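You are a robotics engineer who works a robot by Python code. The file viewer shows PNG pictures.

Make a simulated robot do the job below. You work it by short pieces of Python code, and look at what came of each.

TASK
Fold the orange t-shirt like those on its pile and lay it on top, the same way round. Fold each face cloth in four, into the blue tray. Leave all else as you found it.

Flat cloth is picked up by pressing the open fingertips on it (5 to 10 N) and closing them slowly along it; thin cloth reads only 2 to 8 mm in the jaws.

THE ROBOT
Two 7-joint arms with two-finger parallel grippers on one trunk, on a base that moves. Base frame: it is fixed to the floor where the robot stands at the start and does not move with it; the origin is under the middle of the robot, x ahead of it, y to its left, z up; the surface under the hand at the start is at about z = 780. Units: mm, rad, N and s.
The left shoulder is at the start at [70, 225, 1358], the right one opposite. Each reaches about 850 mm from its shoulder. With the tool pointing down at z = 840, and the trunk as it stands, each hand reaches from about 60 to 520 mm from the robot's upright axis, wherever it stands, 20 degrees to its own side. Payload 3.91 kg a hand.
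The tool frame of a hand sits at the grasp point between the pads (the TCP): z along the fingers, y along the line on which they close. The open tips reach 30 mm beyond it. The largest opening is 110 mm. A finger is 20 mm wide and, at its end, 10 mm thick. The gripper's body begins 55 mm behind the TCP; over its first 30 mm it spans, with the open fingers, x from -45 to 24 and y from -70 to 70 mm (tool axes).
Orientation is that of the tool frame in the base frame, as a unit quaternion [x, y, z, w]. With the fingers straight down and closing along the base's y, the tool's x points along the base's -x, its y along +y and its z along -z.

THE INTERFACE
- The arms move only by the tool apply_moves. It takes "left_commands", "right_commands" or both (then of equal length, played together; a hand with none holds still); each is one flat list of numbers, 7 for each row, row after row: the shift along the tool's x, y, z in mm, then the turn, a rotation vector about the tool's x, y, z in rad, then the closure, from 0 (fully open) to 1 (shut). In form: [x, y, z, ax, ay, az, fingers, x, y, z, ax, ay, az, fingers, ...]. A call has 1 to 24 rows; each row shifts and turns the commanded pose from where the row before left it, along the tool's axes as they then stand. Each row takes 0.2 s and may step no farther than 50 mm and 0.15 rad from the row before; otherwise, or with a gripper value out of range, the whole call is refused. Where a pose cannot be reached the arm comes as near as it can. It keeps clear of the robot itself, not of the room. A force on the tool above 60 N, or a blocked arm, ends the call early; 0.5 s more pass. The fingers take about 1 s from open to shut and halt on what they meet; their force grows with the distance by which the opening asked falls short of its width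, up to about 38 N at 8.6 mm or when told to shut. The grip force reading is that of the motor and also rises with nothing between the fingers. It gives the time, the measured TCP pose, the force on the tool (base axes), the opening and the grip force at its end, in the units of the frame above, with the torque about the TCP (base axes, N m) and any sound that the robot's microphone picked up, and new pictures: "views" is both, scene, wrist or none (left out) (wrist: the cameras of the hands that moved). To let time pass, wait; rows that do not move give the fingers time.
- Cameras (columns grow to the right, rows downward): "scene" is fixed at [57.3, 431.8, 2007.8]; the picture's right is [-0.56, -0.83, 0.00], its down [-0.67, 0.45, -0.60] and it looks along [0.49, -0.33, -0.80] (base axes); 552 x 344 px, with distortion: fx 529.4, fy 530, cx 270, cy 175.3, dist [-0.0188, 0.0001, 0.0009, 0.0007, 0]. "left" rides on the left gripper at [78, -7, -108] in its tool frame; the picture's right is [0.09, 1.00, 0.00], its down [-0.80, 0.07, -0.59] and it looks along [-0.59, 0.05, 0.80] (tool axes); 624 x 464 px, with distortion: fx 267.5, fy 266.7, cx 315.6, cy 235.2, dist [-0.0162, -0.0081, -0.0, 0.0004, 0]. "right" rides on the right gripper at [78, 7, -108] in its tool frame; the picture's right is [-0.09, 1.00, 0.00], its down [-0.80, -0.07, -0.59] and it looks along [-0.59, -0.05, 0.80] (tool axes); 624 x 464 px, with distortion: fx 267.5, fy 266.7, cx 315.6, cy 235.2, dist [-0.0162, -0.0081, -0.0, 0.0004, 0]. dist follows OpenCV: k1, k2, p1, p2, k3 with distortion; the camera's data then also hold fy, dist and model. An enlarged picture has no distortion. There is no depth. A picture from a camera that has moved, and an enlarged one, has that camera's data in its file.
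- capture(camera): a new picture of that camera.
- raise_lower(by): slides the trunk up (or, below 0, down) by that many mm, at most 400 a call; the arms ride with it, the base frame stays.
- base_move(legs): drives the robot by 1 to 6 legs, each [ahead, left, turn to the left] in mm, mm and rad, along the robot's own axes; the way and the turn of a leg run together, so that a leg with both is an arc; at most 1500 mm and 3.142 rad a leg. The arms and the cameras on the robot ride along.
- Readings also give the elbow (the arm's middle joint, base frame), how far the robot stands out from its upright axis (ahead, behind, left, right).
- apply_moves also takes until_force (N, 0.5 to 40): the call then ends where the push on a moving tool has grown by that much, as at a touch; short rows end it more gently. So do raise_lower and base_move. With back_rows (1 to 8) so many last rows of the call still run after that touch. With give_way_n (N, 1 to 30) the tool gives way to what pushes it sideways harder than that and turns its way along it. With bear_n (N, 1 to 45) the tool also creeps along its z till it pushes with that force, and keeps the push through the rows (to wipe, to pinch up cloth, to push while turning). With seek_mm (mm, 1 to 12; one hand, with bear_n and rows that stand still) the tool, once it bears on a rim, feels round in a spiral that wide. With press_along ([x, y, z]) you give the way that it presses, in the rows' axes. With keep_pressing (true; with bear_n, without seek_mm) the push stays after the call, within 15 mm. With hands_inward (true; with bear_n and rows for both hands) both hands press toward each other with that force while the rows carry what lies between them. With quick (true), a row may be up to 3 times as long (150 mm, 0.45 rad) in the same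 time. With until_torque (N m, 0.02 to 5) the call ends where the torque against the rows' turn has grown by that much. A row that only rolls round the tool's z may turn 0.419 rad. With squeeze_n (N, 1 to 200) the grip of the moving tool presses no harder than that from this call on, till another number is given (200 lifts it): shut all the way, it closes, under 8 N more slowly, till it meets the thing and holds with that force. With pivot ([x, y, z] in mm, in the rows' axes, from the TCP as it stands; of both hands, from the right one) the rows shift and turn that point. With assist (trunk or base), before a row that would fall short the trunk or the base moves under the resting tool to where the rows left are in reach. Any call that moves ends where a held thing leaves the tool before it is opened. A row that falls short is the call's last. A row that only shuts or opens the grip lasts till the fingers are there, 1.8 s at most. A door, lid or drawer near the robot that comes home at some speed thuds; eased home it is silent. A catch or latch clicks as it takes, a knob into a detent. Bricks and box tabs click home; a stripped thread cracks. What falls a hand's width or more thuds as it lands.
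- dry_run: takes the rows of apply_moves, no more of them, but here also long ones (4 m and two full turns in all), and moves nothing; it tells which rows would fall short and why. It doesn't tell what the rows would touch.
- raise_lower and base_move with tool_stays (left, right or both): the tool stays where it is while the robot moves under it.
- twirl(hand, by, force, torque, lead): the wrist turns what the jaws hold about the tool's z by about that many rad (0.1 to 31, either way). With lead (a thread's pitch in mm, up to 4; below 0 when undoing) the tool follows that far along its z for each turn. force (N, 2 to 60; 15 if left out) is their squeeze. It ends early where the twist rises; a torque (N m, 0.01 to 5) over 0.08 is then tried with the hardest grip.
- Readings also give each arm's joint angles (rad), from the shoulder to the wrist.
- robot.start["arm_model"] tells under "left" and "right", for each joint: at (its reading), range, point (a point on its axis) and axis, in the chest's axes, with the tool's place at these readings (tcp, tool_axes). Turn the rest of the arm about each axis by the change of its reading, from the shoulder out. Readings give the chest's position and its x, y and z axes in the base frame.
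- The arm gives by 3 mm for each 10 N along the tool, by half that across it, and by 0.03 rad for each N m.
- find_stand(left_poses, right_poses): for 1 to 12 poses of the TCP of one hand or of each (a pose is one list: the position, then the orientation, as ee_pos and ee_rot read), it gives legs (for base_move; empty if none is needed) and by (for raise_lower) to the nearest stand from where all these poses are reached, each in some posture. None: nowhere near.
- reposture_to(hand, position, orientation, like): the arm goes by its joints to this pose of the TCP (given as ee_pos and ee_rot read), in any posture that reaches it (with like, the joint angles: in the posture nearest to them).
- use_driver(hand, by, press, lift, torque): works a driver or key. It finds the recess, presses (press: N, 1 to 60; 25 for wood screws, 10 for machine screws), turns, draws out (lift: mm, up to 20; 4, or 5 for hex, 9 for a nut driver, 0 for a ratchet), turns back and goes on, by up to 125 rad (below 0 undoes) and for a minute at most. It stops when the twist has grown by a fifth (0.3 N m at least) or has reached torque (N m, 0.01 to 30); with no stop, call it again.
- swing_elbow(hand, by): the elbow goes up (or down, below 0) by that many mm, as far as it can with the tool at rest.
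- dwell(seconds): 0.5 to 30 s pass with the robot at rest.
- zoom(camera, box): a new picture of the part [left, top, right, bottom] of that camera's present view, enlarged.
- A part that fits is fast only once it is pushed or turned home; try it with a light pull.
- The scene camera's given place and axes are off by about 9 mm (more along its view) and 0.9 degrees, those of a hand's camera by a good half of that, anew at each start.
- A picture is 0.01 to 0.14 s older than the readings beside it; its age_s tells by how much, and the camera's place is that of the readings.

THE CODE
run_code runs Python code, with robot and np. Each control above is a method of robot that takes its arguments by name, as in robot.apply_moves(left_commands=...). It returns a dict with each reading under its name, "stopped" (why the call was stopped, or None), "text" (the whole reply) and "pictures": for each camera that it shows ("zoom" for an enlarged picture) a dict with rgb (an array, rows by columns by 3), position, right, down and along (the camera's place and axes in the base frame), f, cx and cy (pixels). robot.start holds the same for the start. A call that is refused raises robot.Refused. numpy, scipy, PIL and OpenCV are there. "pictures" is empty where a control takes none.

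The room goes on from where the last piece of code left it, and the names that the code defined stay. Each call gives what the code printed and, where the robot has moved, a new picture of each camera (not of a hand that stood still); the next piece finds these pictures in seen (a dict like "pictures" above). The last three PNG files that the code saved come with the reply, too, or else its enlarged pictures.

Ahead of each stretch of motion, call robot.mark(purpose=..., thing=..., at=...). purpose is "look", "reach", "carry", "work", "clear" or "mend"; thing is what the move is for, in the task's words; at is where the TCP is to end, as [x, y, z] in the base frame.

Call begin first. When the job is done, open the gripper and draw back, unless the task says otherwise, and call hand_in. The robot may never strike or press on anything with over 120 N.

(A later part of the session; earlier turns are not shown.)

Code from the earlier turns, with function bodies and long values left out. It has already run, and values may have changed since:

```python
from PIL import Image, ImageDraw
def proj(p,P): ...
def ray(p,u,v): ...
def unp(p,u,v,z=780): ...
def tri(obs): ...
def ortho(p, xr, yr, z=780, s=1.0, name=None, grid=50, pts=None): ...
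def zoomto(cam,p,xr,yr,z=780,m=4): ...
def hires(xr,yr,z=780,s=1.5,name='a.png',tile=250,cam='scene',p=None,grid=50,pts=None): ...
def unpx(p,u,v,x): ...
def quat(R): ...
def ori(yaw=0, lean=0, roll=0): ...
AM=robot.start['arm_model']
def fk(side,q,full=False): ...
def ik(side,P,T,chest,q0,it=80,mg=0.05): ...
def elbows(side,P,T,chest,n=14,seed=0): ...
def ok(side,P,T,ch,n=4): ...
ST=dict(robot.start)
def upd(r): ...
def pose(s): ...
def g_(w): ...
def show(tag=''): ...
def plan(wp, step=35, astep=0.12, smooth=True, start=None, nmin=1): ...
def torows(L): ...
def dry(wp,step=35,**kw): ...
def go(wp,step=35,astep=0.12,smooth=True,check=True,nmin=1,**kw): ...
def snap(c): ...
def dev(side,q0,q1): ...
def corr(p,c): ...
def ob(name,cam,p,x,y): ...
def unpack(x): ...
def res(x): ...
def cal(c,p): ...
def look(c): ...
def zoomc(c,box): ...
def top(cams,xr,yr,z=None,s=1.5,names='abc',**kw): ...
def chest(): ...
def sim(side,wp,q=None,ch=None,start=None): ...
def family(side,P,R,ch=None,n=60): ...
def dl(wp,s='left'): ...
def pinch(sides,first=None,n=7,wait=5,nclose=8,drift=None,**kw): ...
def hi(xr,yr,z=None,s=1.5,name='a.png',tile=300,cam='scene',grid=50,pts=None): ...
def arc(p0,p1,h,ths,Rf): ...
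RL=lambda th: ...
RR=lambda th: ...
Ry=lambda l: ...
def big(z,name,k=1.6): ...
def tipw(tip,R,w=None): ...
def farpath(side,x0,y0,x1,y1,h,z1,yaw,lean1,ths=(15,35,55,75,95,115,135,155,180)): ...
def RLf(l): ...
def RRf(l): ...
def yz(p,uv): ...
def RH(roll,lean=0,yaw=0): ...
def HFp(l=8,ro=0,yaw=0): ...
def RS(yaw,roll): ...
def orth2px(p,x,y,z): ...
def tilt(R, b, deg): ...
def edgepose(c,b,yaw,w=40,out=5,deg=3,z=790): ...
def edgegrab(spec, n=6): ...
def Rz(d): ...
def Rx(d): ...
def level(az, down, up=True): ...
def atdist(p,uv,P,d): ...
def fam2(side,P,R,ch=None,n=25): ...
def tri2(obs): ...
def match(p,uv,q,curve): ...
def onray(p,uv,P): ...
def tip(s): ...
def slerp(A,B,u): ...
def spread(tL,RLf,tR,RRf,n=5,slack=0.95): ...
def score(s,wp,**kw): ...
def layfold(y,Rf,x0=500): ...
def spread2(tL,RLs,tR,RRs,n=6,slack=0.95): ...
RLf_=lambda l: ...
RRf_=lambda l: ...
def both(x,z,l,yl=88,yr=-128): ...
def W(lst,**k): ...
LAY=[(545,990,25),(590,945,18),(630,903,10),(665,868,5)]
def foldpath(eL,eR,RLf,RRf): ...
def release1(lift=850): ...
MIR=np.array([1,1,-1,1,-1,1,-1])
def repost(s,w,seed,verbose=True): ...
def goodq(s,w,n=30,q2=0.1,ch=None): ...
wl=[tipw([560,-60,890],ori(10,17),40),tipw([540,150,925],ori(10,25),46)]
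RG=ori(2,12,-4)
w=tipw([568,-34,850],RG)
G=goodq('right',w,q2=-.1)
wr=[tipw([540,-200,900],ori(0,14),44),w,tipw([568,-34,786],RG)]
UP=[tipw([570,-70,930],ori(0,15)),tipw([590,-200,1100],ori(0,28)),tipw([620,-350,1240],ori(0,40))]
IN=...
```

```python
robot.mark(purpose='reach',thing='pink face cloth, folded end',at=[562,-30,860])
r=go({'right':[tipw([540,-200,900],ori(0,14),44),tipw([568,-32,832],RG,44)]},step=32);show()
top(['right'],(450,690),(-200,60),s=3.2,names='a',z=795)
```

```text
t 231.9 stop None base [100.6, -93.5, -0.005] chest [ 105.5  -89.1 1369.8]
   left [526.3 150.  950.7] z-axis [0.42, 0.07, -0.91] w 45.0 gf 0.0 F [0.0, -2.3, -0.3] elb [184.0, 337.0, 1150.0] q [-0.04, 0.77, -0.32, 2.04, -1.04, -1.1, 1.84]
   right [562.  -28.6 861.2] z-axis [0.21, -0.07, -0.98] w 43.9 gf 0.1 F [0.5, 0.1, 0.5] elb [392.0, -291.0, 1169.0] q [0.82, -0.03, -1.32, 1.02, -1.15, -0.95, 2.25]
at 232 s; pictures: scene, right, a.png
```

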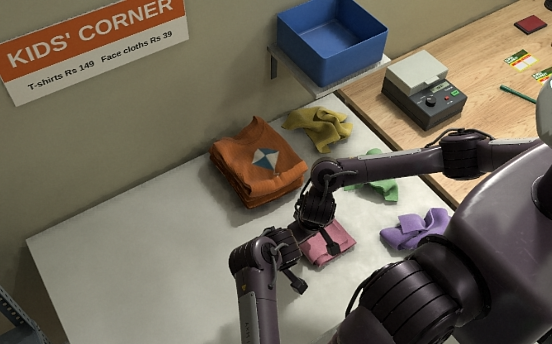

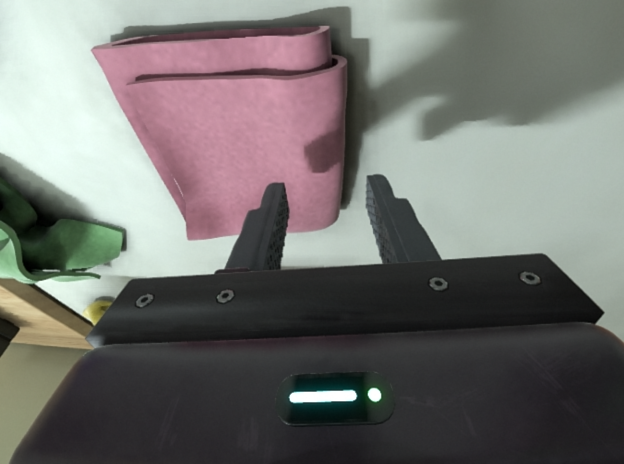

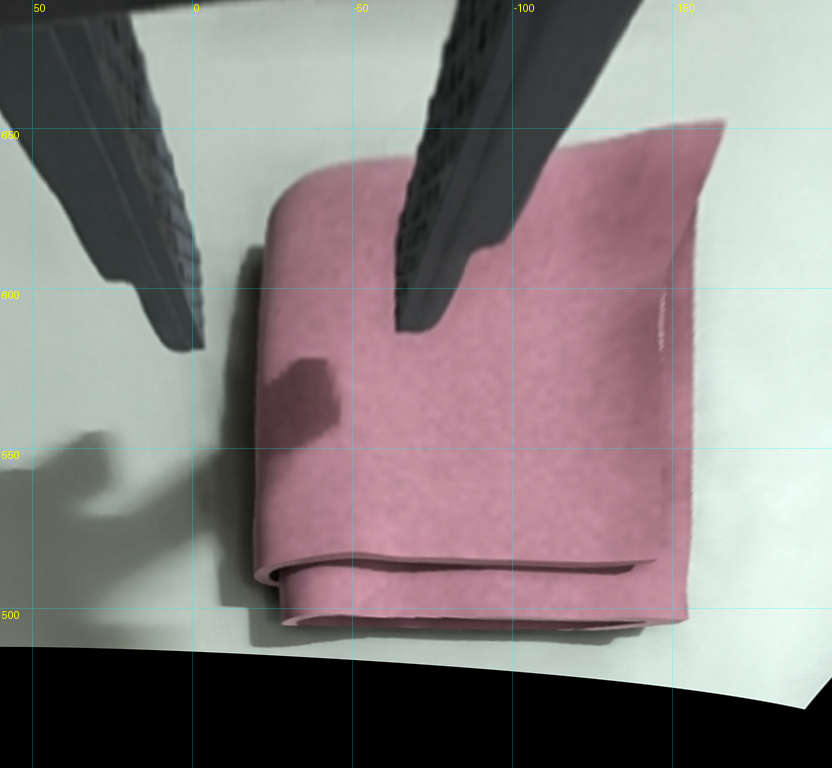

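```python
RG=ori(0,12,-6)
robot.mark(purpose='reach',thing='pink face cloth, folded end',at=[562,-52,822])
r=go({'right':[tipw([569,-37,801],RG,44)]},step=14)
r=pinch(['right'],first={'right':[0,0,-4]},drift={'right':[0,-15,0]},wait=4,nclose=6,n=6);show()
big(zoomc('right',[130,0,470,280]),'a.png',1.3)
robot.mark(purpose='carry',thing='pink face cloth',at=[560,-100,980])
r=go({'right':[tipw([570,-70,860],ori(0,13,-3)),tipw([575,-110,950],ori(0,16))]},step=22);show()
```

```text
t 236.4 stop None base [100.6, -93.5, -0.005] chest [ 104.8  -89.8 1369.8]
   left [526.1 149.8 950.9] z-axis [0.42, 0.07, -0.91] w 45.0 gf 0.0 F [0.7, -1.4, -0.8] elb [184.0, 337.0, 1150.0] q [-0.04, 0.77, -0.32, 2.04, -1.04, -1.09, 1.84]
   right [563.8 -50.3 822.3] z-axis [0.21, -0.1, -0.97] w 8.8 gf 28.6 F [-0.1, 1.4, 5.1] elb [386.0, -294.0, 1162.0] q [0.79, -0.02, -1.39, 0.94, -1.01, -0.92, 2.17]
 t 238.6 stop None base [100.6, -93.5, -0.005] chest [ 105.7  -90.5 1369. ]
   left [526.3 149.8 950.9] z-axis [0.42, 0.07, -0.91] w 45.0 gf 0.1 F [-1.3, -2.2, -1.8] elb [184.0, 338.0, 1150.0] q [-0.04, 0.77, -0.32, 2.04, -1.05, -1.09, 1.85]
   right [ 567.2 -112.5  975.5] z-axis [0.27, 0.0, -0.96] w 8.3 gf 26.6 F [-3.1, 1.7, -0.3] elb [424.0, -396.0, 1228.0] q [1.05, 0.32, -1.38, 1.59, -1.47, -0.75, 2.71]
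at 239 s; pictures: scene, right, a.png
```

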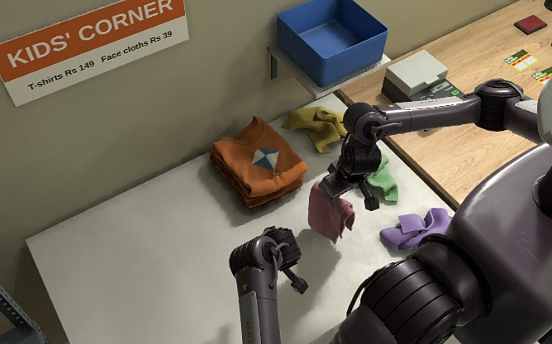

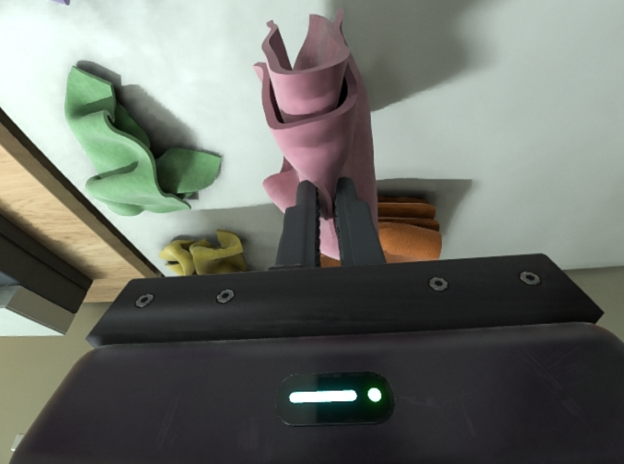

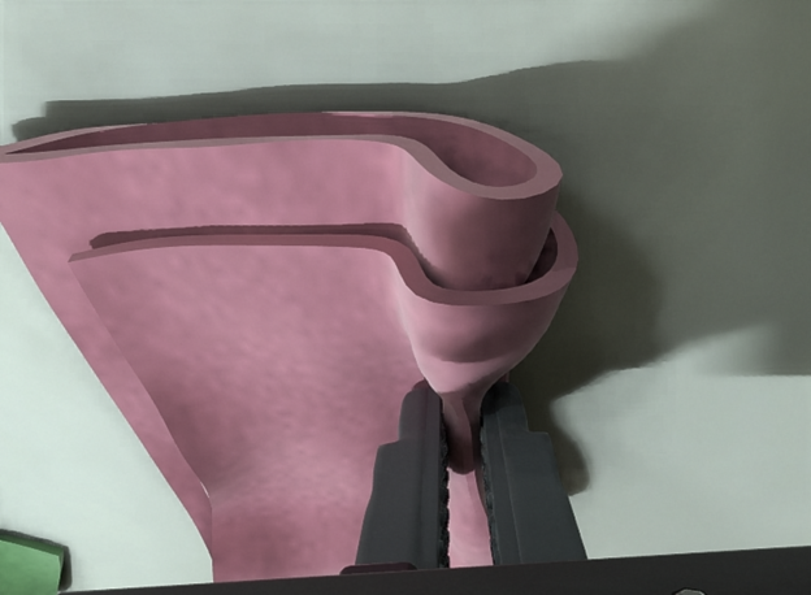

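```python
robot.mark(purpose='carry',thing='pink face cloth, to the blue tray',at=[600,-350,1335])
r=upd(robot.raise_lower(by=68));show()
for l1,l2,yaw in ((28,40,0),(22,30,0),(28,35,15),(20,25,10)):
    UP=[tipw([600,-220,1170],Ry(l1)@ori(yaw)),tipw([630,-350,1310],Ry(l2)@ori(yaw))]
    o=sim('right',UP);print(l1,l2,yaw,dry({'right':UP})[:120],score('right',UP))
    for bx in (220,250):
        st={'right':(UP[-1][0]+[bx-105,0,0],UP[-1][1],1)};print('  in',bx,score('right',IN,q=o[-1][1],ch=[bx,-92,1438],start=st))
```

```text
t 240.1 stop None base [100.5, -93.5, -0.005] chest [ 105.7  -90.5 1437.7]
   left [ 526.   149.8 1018.4] z-axis [0.42, 0.07, -0.91] w 45.0 gf 0.0 F [-0.8, -2.9, -2.3] elb [184.0, 338.0, 1219.0] q [-0.04, 0.78, -0.32, 2.04, -1.04, -1.09, 1.84]
   right [ 566.7 -112.3 1043.4] z-axis [0.27, 0.0, -0.96] w 8.3 gf 27.1 F [-1.7, -1.4, 0.9] elb [423.0, -395.0, 1297.0] q [1.05, 0.32, -1.38, 1.59, -1.47, -0.75, 2.71]
28 40 0 every row is in reach err 0 marg 0.00(j5) q2min 0.32 elbY -588..-393 end [1.78, 1.19, -1.39, 2.18, -1.44, -0.31, 2.52]
  in 220 err 0 marg 0.03(j5) q2min 0.41 elbY -589..-420 end [1.51, 0.41, -1.62, 0.89, -1.29, -0.1, 2.04]
  in 250 err 0 marg 0.00(j5) q2min 0.52 elbY -589..-451 end [1.5, 0.52, -1.61, 1.12, -1.31, -0.14, 2.15]
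22 30 0 every row is in reach err 0 marg 0.00(j5) q2min 0.32 elbY -573..-393 end [2.02, 1.08, -1.64, 2.03, -1.47, -0.09, 2.52]
  in 220 err 0 marg 0.00(j5) q2min 0.40 elbY -574..-418 end [1.6, 0.4, -1.83, 0.94, -1.21, 0.06, 2.14]
  in 250 err 0 marg 0.00(j5) q2min 0.51 elbY -574..-448 end [1.61, 0.51, -1.82, 1.15, -1.21, -0.0, 2.23]
28 35 15 every row is in reach err 0 marg 0.00(j5) q2min 0.32 elbY -581..-393 end [1.89, 1.14, -1.5, 2.1, -1.47, -0.2, 2.26]
  in 220 err 0 marg 0.00(j5) q2min 0.41 elbY -582..-419 end [1.54, 0.41, -1.7, 0.91, -1.26, -0.04, 2.08]
  in 250 err 0 marg 0.00(j5) q2min 0.52 elbY -582..-451 end [1.54, 0.52, -1.69, 1.13, -1.27, -0.09, 2.18]
20 25 10 every row is in reach err 0 marg 0.00(j5) q2min 0.32 elbY -563..-393 end [2.12, 1.02, -1.76, 1.95, -1.47, 0.02, 2.32]
  in 220 err 0 marg 0.00(j5) q2min 0.39 elbY -563..-416 end [1.64, 0.39, -1.92, 0.96, -1.17, 0.11, 2.18]
  in 250 err 0 marg 0.00(j5) q2min 0.50 elbY -564..-446 end [1.66, 0.5, -1.91, 1.17, -1.17, 0.05, 2.27]
at 241 s; pictures: scene, right, left
```

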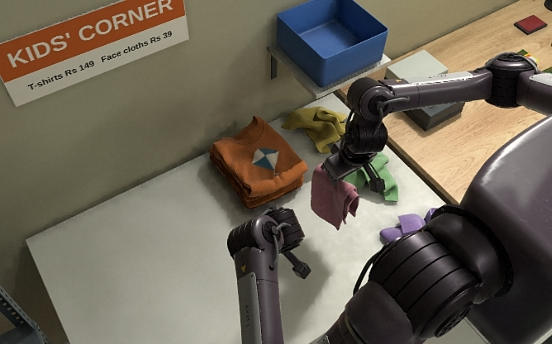

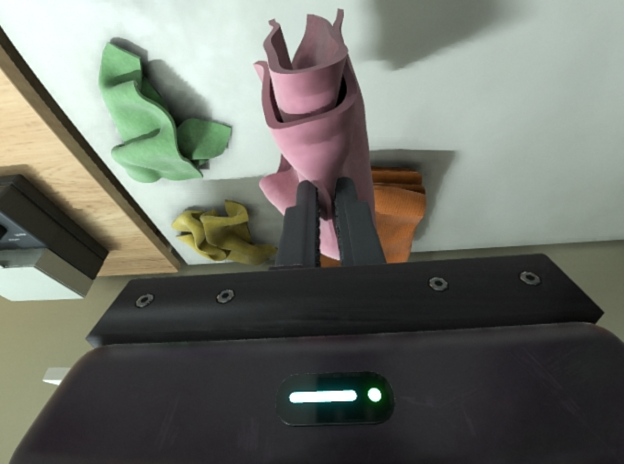

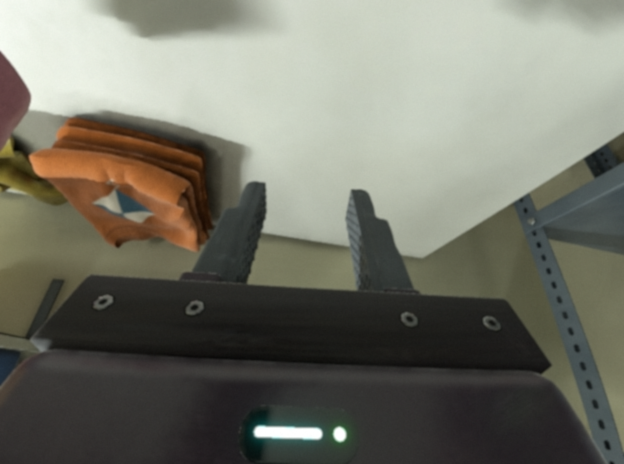

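```python
UP=[tipw([600,-220,1170],Ry(20)@ori(3)),tipw([640,-345,1325],Ry(24)@ori(0))]
r=go({'right':UP},step=32);show()
r=upd(robot.base_move(legs=[[140,0,0]]));show()
top(['right'],(740,1040),(-490,-170),s=2.6,names='a',z=1167)
big(zoomc('scene',[255,0,405,110]),'b.png',1.6)
```

```text
t 246.3 stop None base [100.5, -93.5, -0.005] chest [ 105.4  -92.2 1437.3]
   left [ 526.1  148.6 1019.2] z-axis [0.42, 0.07, -0.91] w 45.0 gf 0.0 F [0.2, -1.8, -2.2] elb [184.0, 338.0, 1218.0] q [-0.04, 0.78, -0.32, 2.04, -1.04, -1.09, 1.84]
   right [ 625.8 -345.7 1352.2] z-axis [0.4, -0.0, -0.92] w 8.3 gf 26.5 F [-2.3, 0.0, -0.1] elb [307.0, -544.0, 1579.0] q [2.42, 0.91, -2.1, 1.92, -1.31, 0.18, 2.53]
 t 248.5 stop None base [236.8, -92.6, -0.003] chest [ 244.4  -93.  1437.3]
   left [ 664.4  147.8 1018.7] z-axis [0.42, 0.07, -0.91] w 45.0 gf 0.1 F [-0.7, -3.9, -0.6] elb [321.0, 337.0, 1218.0] q [-0.04, 0.78, -0.32, 2.05, -1.05, -1.09, 1.84]
   right [ 763.7 -346.2 1351.2] z-axis [0.41, 0.0, -0.91] w 8.3 gf 26.7 F [-0.2, -0.3, 0.5] elb [443.0, -547.0, 1577.0] q [2.42, 0.92, -2.1, 1.93, -1.31, 0.17, 2.54]
at 249 s; pictures: scene, right, left, a.png, b.png
```

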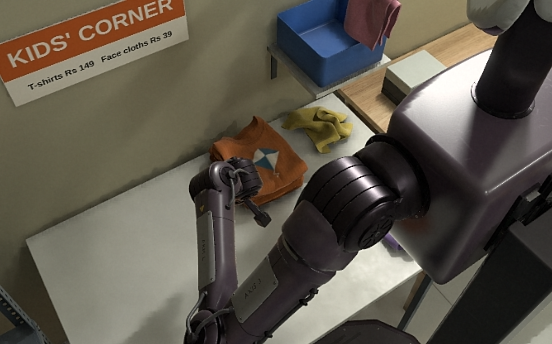

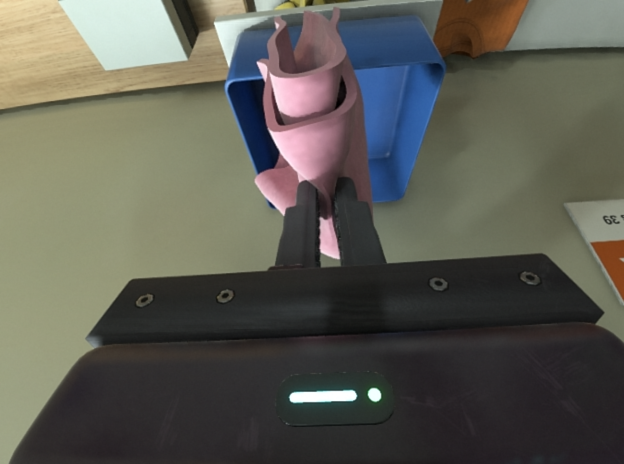

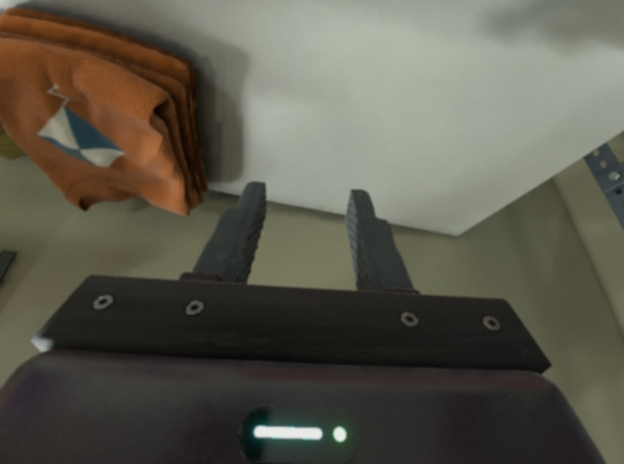

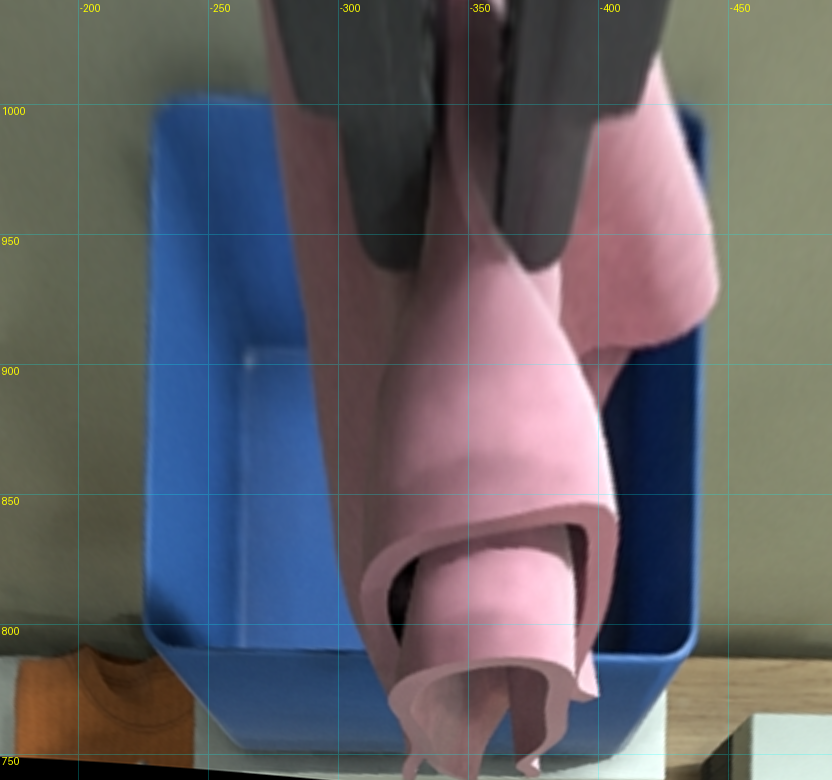

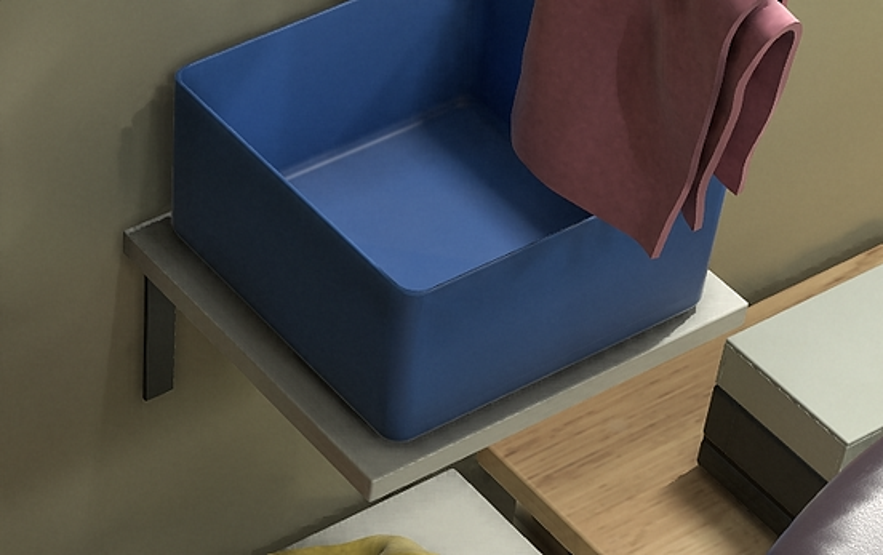

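```python
robot.mark(purpose='carry',thing='pink face cloth, to the blue tray',at=[884,-300,1140])
IN=[tipw([860,-385,1322],ori(0,19)),tipw([892,-400,1280],ori(0,15)),tipw([892,-402,1208],ori(0,12))]
IN2=[tipw([892,-385,1180],ori(0,12)),tipw([892,-345,1146],ori(0,12)),tipw([892,-302,1112],ori(0,12))]
print(dry({'right':IN+IN2}))
r=go({'right':IN},step=25);show()
big(zoomc('scene',[255,0,405,110]),'a.png',1.4)
if not r['stopped'] and np.abs(ST['right_contact_force']).max()<6:
    r=go({'right':IN2},step=12);show()
    big(zoomc('scene',[255,0,405,110]),'b.png',1.4)
```

```text
every row is in reach
 t 251.4 stop None base [236.7, -92.6, -0.003] chest [ 243.8  -93.2 1437.8]
   left [ 663.1  147.7 1019.3] z-axis [0.42, 0.07, -0.91] w 45.0 gf 0.2 F [-1.8, -3.8, -2.3] elb [320.0, 338.0, 1219.0] q [-0.04, 0.78, -0.32, 2.05, -1.04, -1.09, 1.84]
   right [ 884.7 -402.5 1238.1] z-axis [0.21, 0.0, -0.98] w 8.3 gf 26.9 F [-1.4, 0.3, 0.8] elb [544.0, -476.0, 1533.0] q [1.99, 0.6, -2.18, 1.16, -1.18, 0.35, 2.14]
 t 255.1 stop None base [236.7, -92.6, -0.003] chest [ 243.7  -92.2 1436.1]
   left [ 663.3  148.4 1019.1] z-axis [0.42, 0.07, -0.91] w 45.0 gf 0.0 F [-0.8, -3.3, -2.4] elb [321.0, 337.0, 1217.0] q [-0.04, 0.77, -0.31, 2.05, -1.06, -1.09, 1.85]
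   right [ 886.3 -301.9 1141.2] z-axis [0.21, -0.0, -0.98] w 8.3 gf 26.9 F [-0.6, 1.6, 1.3] elb [581.0, -430.0, 1486.0] q [1.79, 0.43, -2.13, 1.17, -1.05, 0.21, 2.36]
at 255 s; pictures: scene, right, a.png, b.png
```

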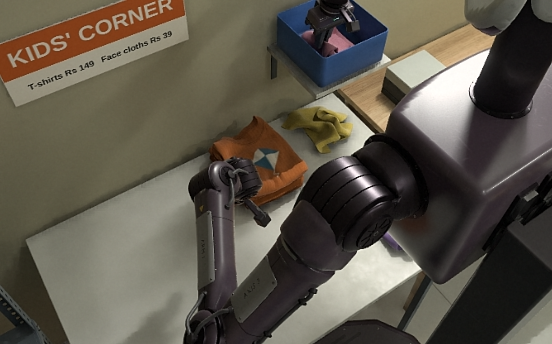

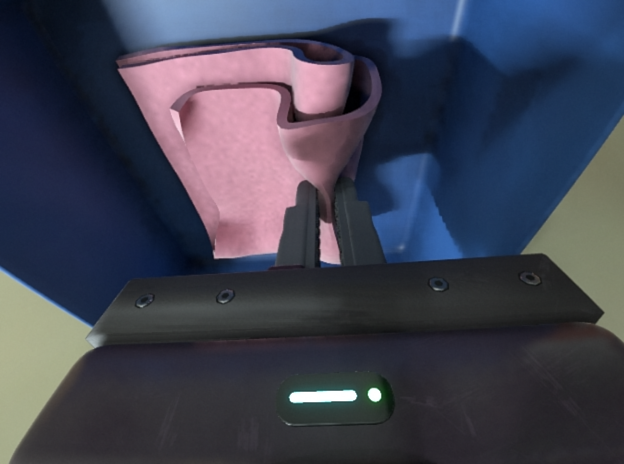

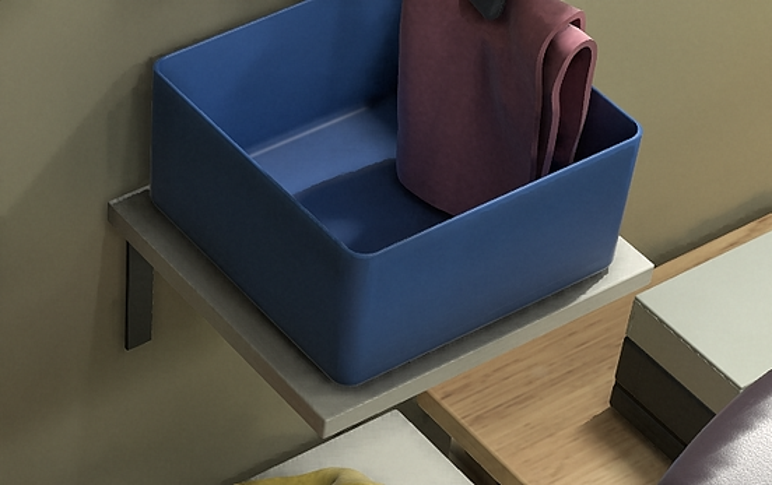

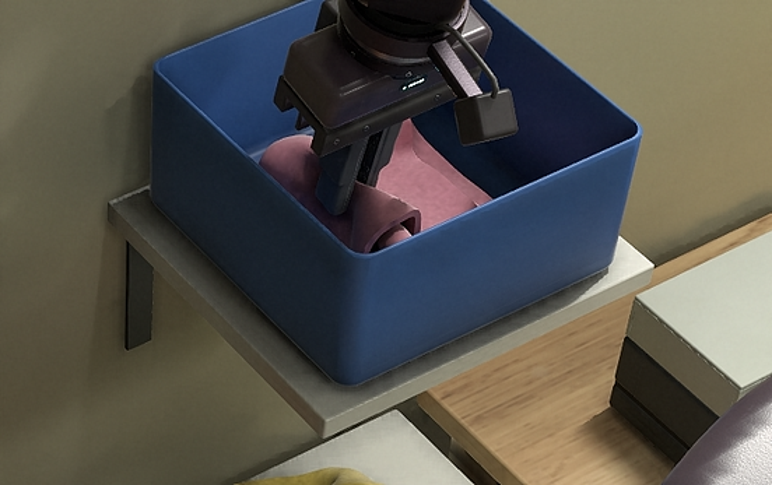

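```python
import inspect
t=tip('right');R=pose('right')[1];print(t)
robot.mark(purpose='clear',thing='pink face cloth',at=[float(x) for x in tipw([885,-305,1300],ori(0,14))[0]])
wp={'right':[tipw(t+[0,0,0.5],R,8),tipw(t+[0,1,2],R,22),tipw(t+[0,1,8],R,34),tipw(t+[0,0,60],R,34),tipw([890,-303,1240],ori(0,14),34),tipw([880,-305,1300],ori(0,18),34)]}
print(score('right',wp['right']))
print(dry(wp,step=25))
```

```text
[ 892.6 -302.  1111.9]
err 0 marg 0.18(j5) q2min 0.43 elbY -454..-428 end [2.13, 0.52, -2.05, 1.33, -1.28, 0.29, 2.36]
every row is in reach
at 255 s; pictures: scene
```

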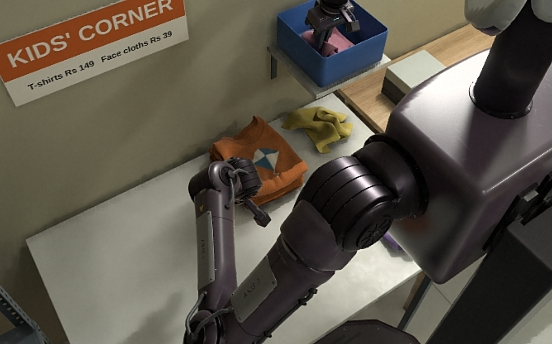

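```python
r=go(wp,step=25);show()
big(zoomc('scene',[255,0,405,110]),'a.png',1) if False else None
z=zoomc('scene',[255,0,405,110]);Image.fromarray(z['rgb']).save('a.png')
```

```text
t 257.3 stop None base [236.7, -92.6, -0.003] chest [ 243.1  -92.3 1436.7]
   left [ 663.4  148.4 1019.1] z-axis [0.42, 0.07, -0.91] w 45.0 gf 0.1 F [-1.1, -3.0, -2.5] elb [321.0, 337.0, 1217.0] q [-0.04, 0.77, -0.32, 2.05, -1.05, -1.09, 1.85]
   right [ 871.  -305.3 1329.2] z-axis [0.31, -0.0, -0.95] w 34.3 gf 0.2 F [-0.5, -0.3, -1.1] elb [537.0, -456.0, 1574.0] q [2.14, 0.53, -2.04, 1.34, -1.29, 0.29, 2.36]
at 257 s; pictures: scene, right, a.png
```

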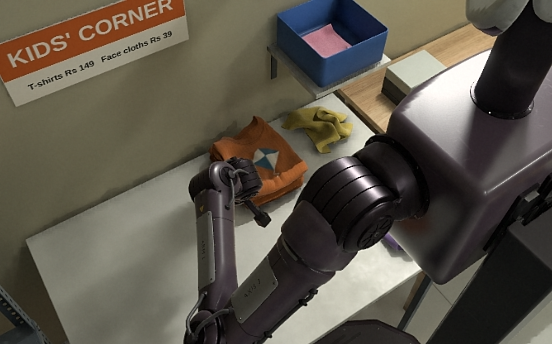

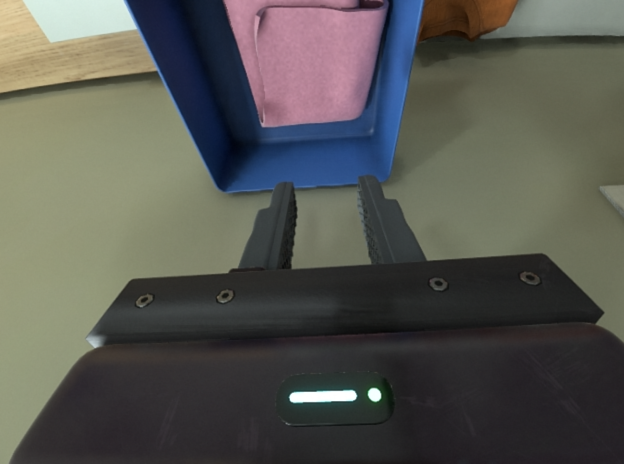

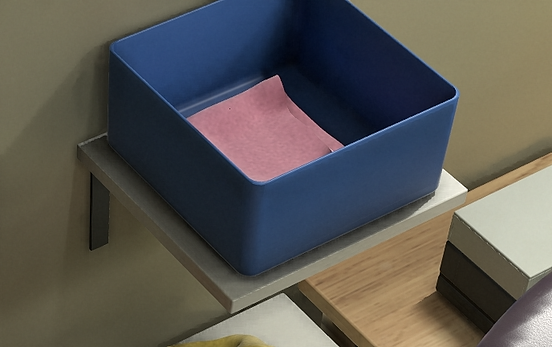

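```python
top(['right'],(780,1010),(-450,-210),z=1080,s=3,names='a',grid=50)
hi((740,1010),(-460,-190),s=3,name='b.png',z=800)
```

```text
at 257 s; pictures: a.png, b.png
```

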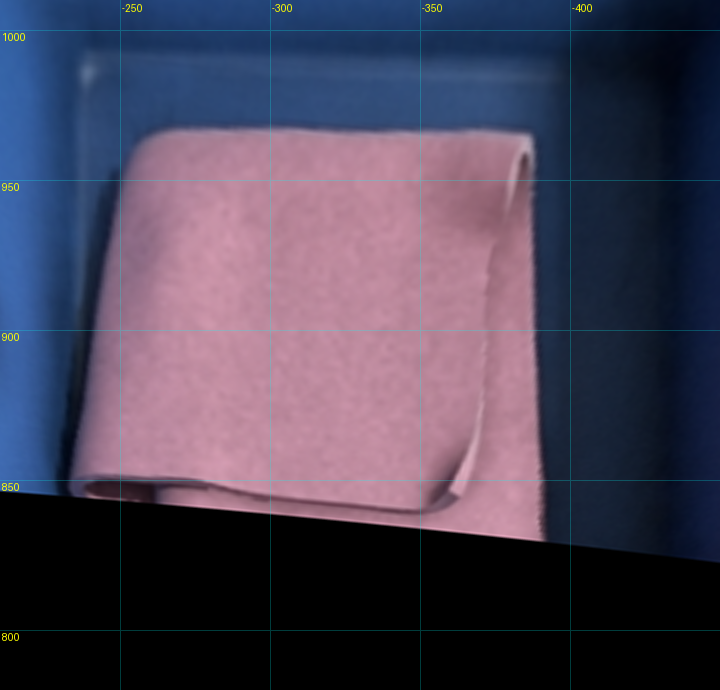

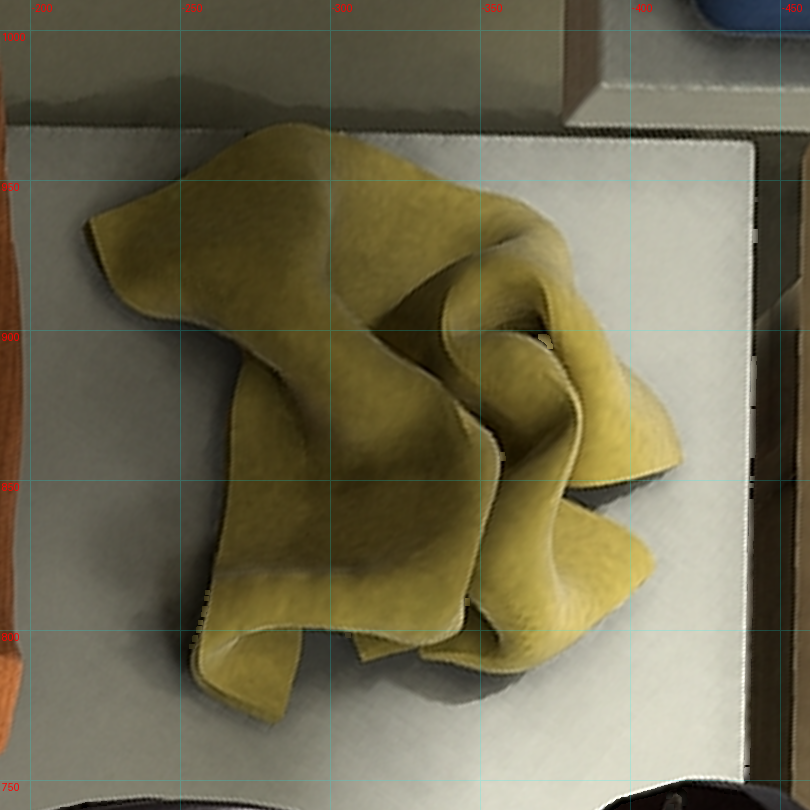

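```python
robot.mark(purpose='reach',thing='green face cloth',at=[734,-305,1329])
r=upd(robot.base_move(legs=[[-137,0,0]]));show()
hi((340,760),(-460,-180),s=2.4,name='a.png',z=790,tile=220)
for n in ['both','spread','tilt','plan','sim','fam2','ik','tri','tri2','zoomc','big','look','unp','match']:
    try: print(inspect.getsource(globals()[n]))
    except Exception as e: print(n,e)
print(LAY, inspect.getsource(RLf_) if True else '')
```

```text
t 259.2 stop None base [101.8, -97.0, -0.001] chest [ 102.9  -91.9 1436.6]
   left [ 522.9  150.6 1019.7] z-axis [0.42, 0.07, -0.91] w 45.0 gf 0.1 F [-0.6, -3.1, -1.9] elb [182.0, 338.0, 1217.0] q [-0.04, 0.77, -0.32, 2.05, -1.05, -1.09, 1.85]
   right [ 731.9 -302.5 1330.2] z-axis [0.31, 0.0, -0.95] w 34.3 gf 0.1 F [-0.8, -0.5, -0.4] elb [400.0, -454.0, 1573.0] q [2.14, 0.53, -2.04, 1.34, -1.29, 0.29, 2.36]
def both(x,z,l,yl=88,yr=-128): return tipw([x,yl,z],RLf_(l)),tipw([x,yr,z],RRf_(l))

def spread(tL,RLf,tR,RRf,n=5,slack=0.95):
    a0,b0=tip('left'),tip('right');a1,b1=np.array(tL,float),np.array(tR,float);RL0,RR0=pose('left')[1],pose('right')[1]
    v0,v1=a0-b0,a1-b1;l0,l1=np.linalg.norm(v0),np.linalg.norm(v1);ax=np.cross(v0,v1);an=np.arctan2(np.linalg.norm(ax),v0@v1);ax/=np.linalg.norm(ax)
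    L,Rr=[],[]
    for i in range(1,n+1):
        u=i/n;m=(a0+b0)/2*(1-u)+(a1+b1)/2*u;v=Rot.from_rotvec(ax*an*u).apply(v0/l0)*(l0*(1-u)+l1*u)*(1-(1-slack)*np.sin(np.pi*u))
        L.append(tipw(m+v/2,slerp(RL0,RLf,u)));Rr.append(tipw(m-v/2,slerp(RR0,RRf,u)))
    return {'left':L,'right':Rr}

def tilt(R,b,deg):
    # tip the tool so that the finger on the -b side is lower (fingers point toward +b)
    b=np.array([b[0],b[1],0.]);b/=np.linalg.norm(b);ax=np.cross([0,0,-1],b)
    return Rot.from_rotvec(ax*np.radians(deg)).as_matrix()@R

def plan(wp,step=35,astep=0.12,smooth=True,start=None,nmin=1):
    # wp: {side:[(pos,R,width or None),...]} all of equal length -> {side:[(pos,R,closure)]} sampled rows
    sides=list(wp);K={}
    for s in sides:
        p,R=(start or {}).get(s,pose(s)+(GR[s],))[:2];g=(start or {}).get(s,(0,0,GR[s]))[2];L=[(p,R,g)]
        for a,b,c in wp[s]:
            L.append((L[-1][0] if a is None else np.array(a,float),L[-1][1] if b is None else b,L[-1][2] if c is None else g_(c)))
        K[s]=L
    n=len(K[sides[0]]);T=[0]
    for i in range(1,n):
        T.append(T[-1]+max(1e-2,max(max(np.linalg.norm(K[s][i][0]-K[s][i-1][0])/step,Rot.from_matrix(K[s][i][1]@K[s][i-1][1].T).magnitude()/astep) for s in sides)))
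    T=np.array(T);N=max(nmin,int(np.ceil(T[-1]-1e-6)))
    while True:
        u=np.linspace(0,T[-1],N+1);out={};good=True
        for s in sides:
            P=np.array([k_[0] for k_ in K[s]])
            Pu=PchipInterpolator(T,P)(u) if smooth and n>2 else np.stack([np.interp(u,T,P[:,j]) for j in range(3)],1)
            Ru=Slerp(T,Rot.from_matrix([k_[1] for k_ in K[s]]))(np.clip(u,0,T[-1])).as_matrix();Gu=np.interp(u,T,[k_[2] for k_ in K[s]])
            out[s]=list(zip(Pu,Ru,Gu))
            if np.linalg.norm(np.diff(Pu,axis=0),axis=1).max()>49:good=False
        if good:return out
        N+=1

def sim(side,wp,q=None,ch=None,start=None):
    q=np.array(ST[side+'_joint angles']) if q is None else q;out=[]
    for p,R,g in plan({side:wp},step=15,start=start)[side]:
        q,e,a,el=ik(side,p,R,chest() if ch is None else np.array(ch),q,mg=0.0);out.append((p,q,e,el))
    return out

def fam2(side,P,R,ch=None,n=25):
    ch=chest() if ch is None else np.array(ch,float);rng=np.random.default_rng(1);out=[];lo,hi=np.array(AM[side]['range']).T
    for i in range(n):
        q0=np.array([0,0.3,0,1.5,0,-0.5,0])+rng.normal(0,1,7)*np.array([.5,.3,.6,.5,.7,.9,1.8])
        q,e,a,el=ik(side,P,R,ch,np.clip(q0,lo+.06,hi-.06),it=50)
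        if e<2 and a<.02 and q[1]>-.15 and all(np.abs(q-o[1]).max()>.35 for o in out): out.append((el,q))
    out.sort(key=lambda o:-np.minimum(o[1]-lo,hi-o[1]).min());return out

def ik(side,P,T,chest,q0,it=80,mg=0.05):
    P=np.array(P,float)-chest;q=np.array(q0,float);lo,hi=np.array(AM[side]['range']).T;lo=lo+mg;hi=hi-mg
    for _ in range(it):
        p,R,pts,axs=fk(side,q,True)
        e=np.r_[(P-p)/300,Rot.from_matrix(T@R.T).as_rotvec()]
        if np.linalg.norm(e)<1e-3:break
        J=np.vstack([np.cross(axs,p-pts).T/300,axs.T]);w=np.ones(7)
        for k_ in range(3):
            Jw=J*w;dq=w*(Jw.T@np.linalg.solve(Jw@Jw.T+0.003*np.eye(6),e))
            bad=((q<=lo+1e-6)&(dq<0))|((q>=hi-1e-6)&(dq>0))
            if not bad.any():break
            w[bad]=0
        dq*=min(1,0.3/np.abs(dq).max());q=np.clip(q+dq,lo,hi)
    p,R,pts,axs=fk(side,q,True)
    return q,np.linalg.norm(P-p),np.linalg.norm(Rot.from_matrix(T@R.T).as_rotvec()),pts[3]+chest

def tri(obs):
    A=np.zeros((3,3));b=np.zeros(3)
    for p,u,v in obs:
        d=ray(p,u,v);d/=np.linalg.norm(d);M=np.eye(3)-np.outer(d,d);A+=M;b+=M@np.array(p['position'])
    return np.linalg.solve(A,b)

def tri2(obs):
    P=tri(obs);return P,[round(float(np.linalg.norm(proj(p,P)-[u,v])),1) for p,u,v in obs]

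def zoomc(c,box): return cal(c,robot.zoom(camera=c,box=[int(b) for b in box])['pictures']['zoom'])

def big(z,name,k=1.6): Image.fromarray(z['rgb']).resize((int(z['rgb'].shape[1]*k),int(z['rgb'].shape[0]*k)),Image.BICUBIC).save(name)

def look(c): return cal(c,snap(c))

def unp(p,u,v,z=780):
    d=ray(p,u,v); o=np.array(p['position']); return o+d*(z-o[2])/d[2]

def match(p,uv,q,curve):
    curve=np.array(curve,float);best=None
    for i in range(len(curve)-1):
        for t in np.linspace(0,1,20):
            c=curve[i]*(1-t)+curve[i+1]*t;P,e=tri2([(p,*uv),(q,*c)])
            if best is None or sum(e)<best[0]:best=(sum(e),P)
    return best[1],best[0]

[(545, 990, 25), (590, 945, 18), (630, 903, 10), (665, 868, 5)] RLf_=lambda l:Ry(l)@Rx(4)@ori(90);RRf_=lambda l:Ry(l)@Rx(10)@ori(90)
at 259 s; pictures: scene, right, left, a.png
```

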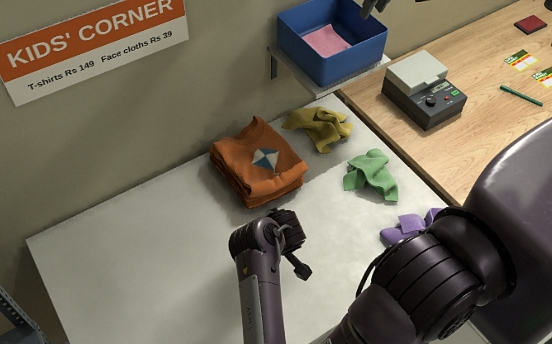

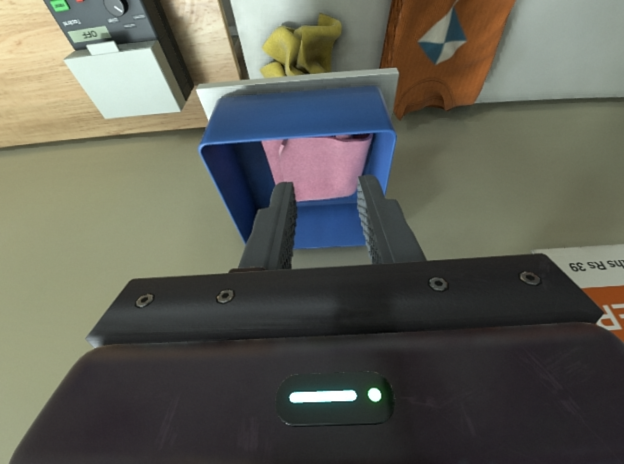

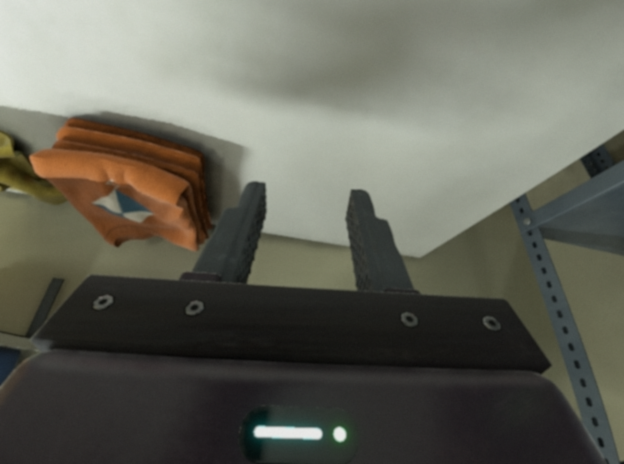

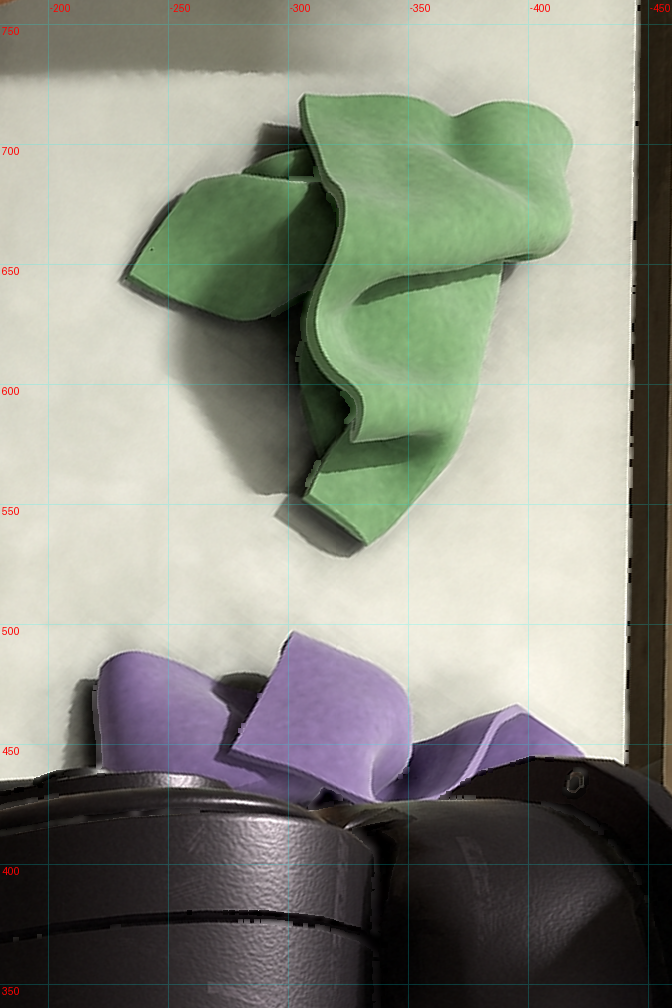

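```python
print(AM['right']['range'],AM['left']['range'],MIR)
qR=np.array([-0.4,0.43,-0.89,1.71,0.68,0.06,0.23]);p,T=fk('right',qR);print(p+30*T[:,2]+[100,-30,1433],np.round(T,2), np.degrees(np.arctan2(T[1,2],T[0,2])))
c=(646.5,-234);b=(0.31,-0.95)
for yaw in (18,):
    E=edgepose(c,b,yaw,40)[0]
    wpR=[tipw([690,-290,1180],ori(5,15),40),tipw([660,-260,980],ori(15,6),40),(E[0]+[0,0,45],E[1],40),E]
    print(score('right',wpR));print(dry({'right':wpR}))
    print([ (np.round(o[0]).tolist(),np.round(o[1],2).tolist()) for o in fam2('right',E[0],E[1])])
    print([ (np.round(o[0]).tolist(),np.round(o[1],2).tolist()) for o in fam2('right',E[0],E[1],ch=chest()-[0,0,62])])
```

```text
[[-1.15192, 2.96706], [-0.40143, 2.56563], [-2.56563, 2.56563], [0.03491, 2.51327], [-1.46608, 1.46608], [-2.00713, 2.00713], [-3.00197, 3.00197]] [[-1.15192, 2.96706], [-0.40143, 2.56563], [-2.56563, 2.56563], [0.03491, 2.51327], [-1.46608, 1.46608], [-2.00713, 2.00713], [-3.00197, 3.00197]] [ 1  1 -1  1 -1  1 -1]
[476.6 -86.3 937.5] [[-0.3 -0.3  0.9]
 [-0.1  1.   0.2]
 [-0.9 -0.  -0.3]] 15.126260988965186
err 0 marg 0.00(j3) q2min -0.13 elbY -482..-268 end [0.96, -0.13, -2.57, 0.18, -0.68, 0.52, 2.17]
every row is in reach
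[([349.0, -309.0, 1195.0], [0.57, -0.01, -0.31, 0.53, -0.22, -1.07, 0.15]), ([342.0, -283.0, 1193.0], [0.55, -0.11, -0.12, 0.54, 0.18, -1.08, -0.31]), ([406.0, -292.0, 1253.0], [0.86, -0.04, -0.82, 0.08, -0.68, -0.67, 0.77])]
[([318.0, -325.0, 1113.0], [0.45, 0.04, -0.26, 0.91, -0.37, -1.32, 0.26]), ([399.0, -361.0, 1185.0], [0.84, 0.2, -1.01, 0.62, -1.07, -0.71, 1.29]), ([307.0, -290.0, 1109.0], [0.41, -0.08, -0.18, 0.93, 0.24, -1.33, -0.35])]
at 259 s; pictures: scene
```

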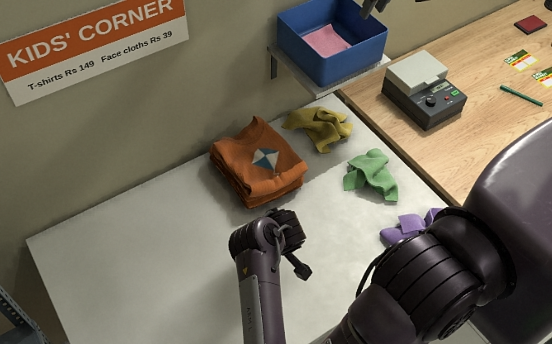

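```python
ch=chest()-[0,0,60]
E=edgepose(c,b,18,40)[0]
q0=np.array([0.45,0.04,-0.26,0.91,-0.37,-1.32,0.26])
pre=(E[0]+[-5,0,70],E[1],40)
qp,e,a,el=ik('right',pre[0],pre[1],ch,q0);print(np.round(qp,2),e)
qc=np.array(ST['right_joint angles'])
for u in np.linspace(0,1,9):
    p,T,pts,axs=fk('right',qc+(qp-qc)*u,True);print(np.round(p+ch+30*T[:,2]),np.round(pts[3]+ch),np.round(pts[5]+ch),np.round(T[:,2],2))
for yaw in (-90,90):
  for yy in (-110,-140):
    H=[tipw([630,-235,900],ori(18+yaw*.2,8)),tipw([600,-190,1030],Ry(22)@ori(yaw*.6)),tipw([575,yy,1125],Ry(32)@ori(yaw))]
    print(yaw,yy,score('right',H,q=q0,ch=ch,start={'right':(E[0],E[1],1)}))
for az in (-15,-30):
  for yy in (-30,-60):
    w=tipw([475,yy,895],level(az,17,False))
    print(az,yy,[(round(o[0],2),np.round(o[1],2).tolist(),np.round(o[2]).tolist()) for o in goodq('left',w,ch=ch)[:2]])
```

```text
[ 0.4  0.  -0.1  1.2 -0.5 -1.6  0.3] 0.0038347513898498347
[ 739. -304. 1244.] [ 400. -456. 1514.] [ 669. -304. 1453.] [ 0.3  0.  -0.9]
[ 772. -208. 1215.] [ 431. -436. 1467.] [ 676. -235. 1411.] [ 0.4  0.1 -0.9]
[ 790. -121. 1200.] [ 452. -417. 1413.] [ 673. -179. 1377.] [ 0.5  0.3 -0.8]
[ 803.  -63. 1193.] [ 459. -399. 1355.] [ 668. -140. 1349.] [ 0.6  0.3 -0.7]
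[ 817.  -44. 1181.] [ 452. -382. 1295.] [ 667. -122. 1323.] [ 0.7  0.3 -0.6]
[ 826.  -66. 1144.] [ 432. -365. 1237.] [ 672. -124. 1289.] [ 0.7  0.3 -0.7]
[ 815. -120. 1071.] [ 399. -349. 1184.] [ 677. -147. 1240.] [ 0.6  0.1 -0.8]
[ 759. -188.  968.] [ 354. -333. 1139.] [ 672. -187. 1170.] [ 0.4 -0.  -0.9]
[ 647. -250.  860.] [ 299. -318. 1105.] [ 643. -239. 1080.] [ 0.  -0.1 -1. ]
-90 -110 err 0 marg 0.13(j6) q2min -0.02 elbY -380..-309 end [0.49, 0.26, -0.91, 2.11, 0.33, -1.88, 2.19]
-90 -140 err 0 marg 0.14(j6) q2min -0.02 elbY -394..-309 end [0.42, 0.3, -0.83, 2.17, 0.33, -1.87, 2.12]
90 -110 err 0 marg 0.03(j6) q2min -0.25 elbY -327..-238 end [0.19, -0.25, -0.37, 2.06, -1.04, -1.98, -0.29]
90 -140 err 0 marg 0.04(j6) q2min -0.26 elbY -327..-237 end [0.15, -0.26, -0.28, 2.12, -1.05, -1.96, -0.39]
-15 -30 [(np.float64(0.15), [-0.44, 0.46, -0.87, 1.77, 0.68, 0.07, 0.22], [65.0, 251.0, 1122.0]), (np.float64(0.14), [-0.67, 0.19, -0.48, 1.8, 0.27, 0.18, -0.04], [-1.0, 179.0, 1134.0])]
-15 -60 [(np.float64(0.13), [-0.65, 0.13, -0.53, 1.76, 0.29, 0.18, -0.09], [3.0, 159.0, 1129.0]), (np.float64(0.13), [-0.38, 0.4, -0.95, 1.72, 0.73, 0.05, 0.2], [75.0, 234.0, 1111.0])]
-30 -30 [(np.float64(0.18), [-0.65, 0.31, -0.35, 1.82, -0.06, 0.16, -0.0], [12.0, 216.0, 1136.0]), (np.float64(0.18), [-0.23, 0.74, -1.06, 1.79, 0.59, 0.07, 0.42], [126.0, 319.0, 1147.0])]
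-30 -60 [(np.float64(0.17), [-0.45, 0.51, -0.73, 1.79, 0.32, 0.11, 0.17], [67.0, 265.0, 1129.0]), (np.float64(0.13), [-0.08, 0.7, -1.26, 1.76, 0.71, -0.0, 0.44], [156.0, 309.0, 1136.0])]
at 259 s; pictures: none, as the robot has not moved
```

```python
robot.mark(purpose='reach',thing='green face cloth',at=[float(x) for x in E[0]])
wp={'right':[tipw([660,-290,1230],ori(0,20),40),tipw([625,-255,1100],ori(8,14),40),tipw([630,-250,960],ori(16,6),40)]}
r=go(wp,step=45);show()
```

```text
t 261.5 stop None base [102.0, -97.0, -0.001] chest [ 105.7  -91.6 1436.3]
   left [ 524.2  150.7 1019.3] z-axis [0.42, 0.07, -0.91] w 45.0 gf 0.1 F [-0.7, -3.3, -2.9] elb [181.0, 338.0, 1217.0] q [-0.04, 0.78, -0.31, 2.05, -1.05, -1.09, 1.85]
   right [ 628.6 -250.7  989. ] z-axis [0.1, 0.03, -0.99] w 40.3 gf 0.0 F [-1.3, 0.1, -0.7] elb [445.0, -438.0, 1417.0] q [1.54, 0.47, -2.17, 1.42, -0.88, -0.01, 2.27]
at 262 s; pictures: scene, right
```

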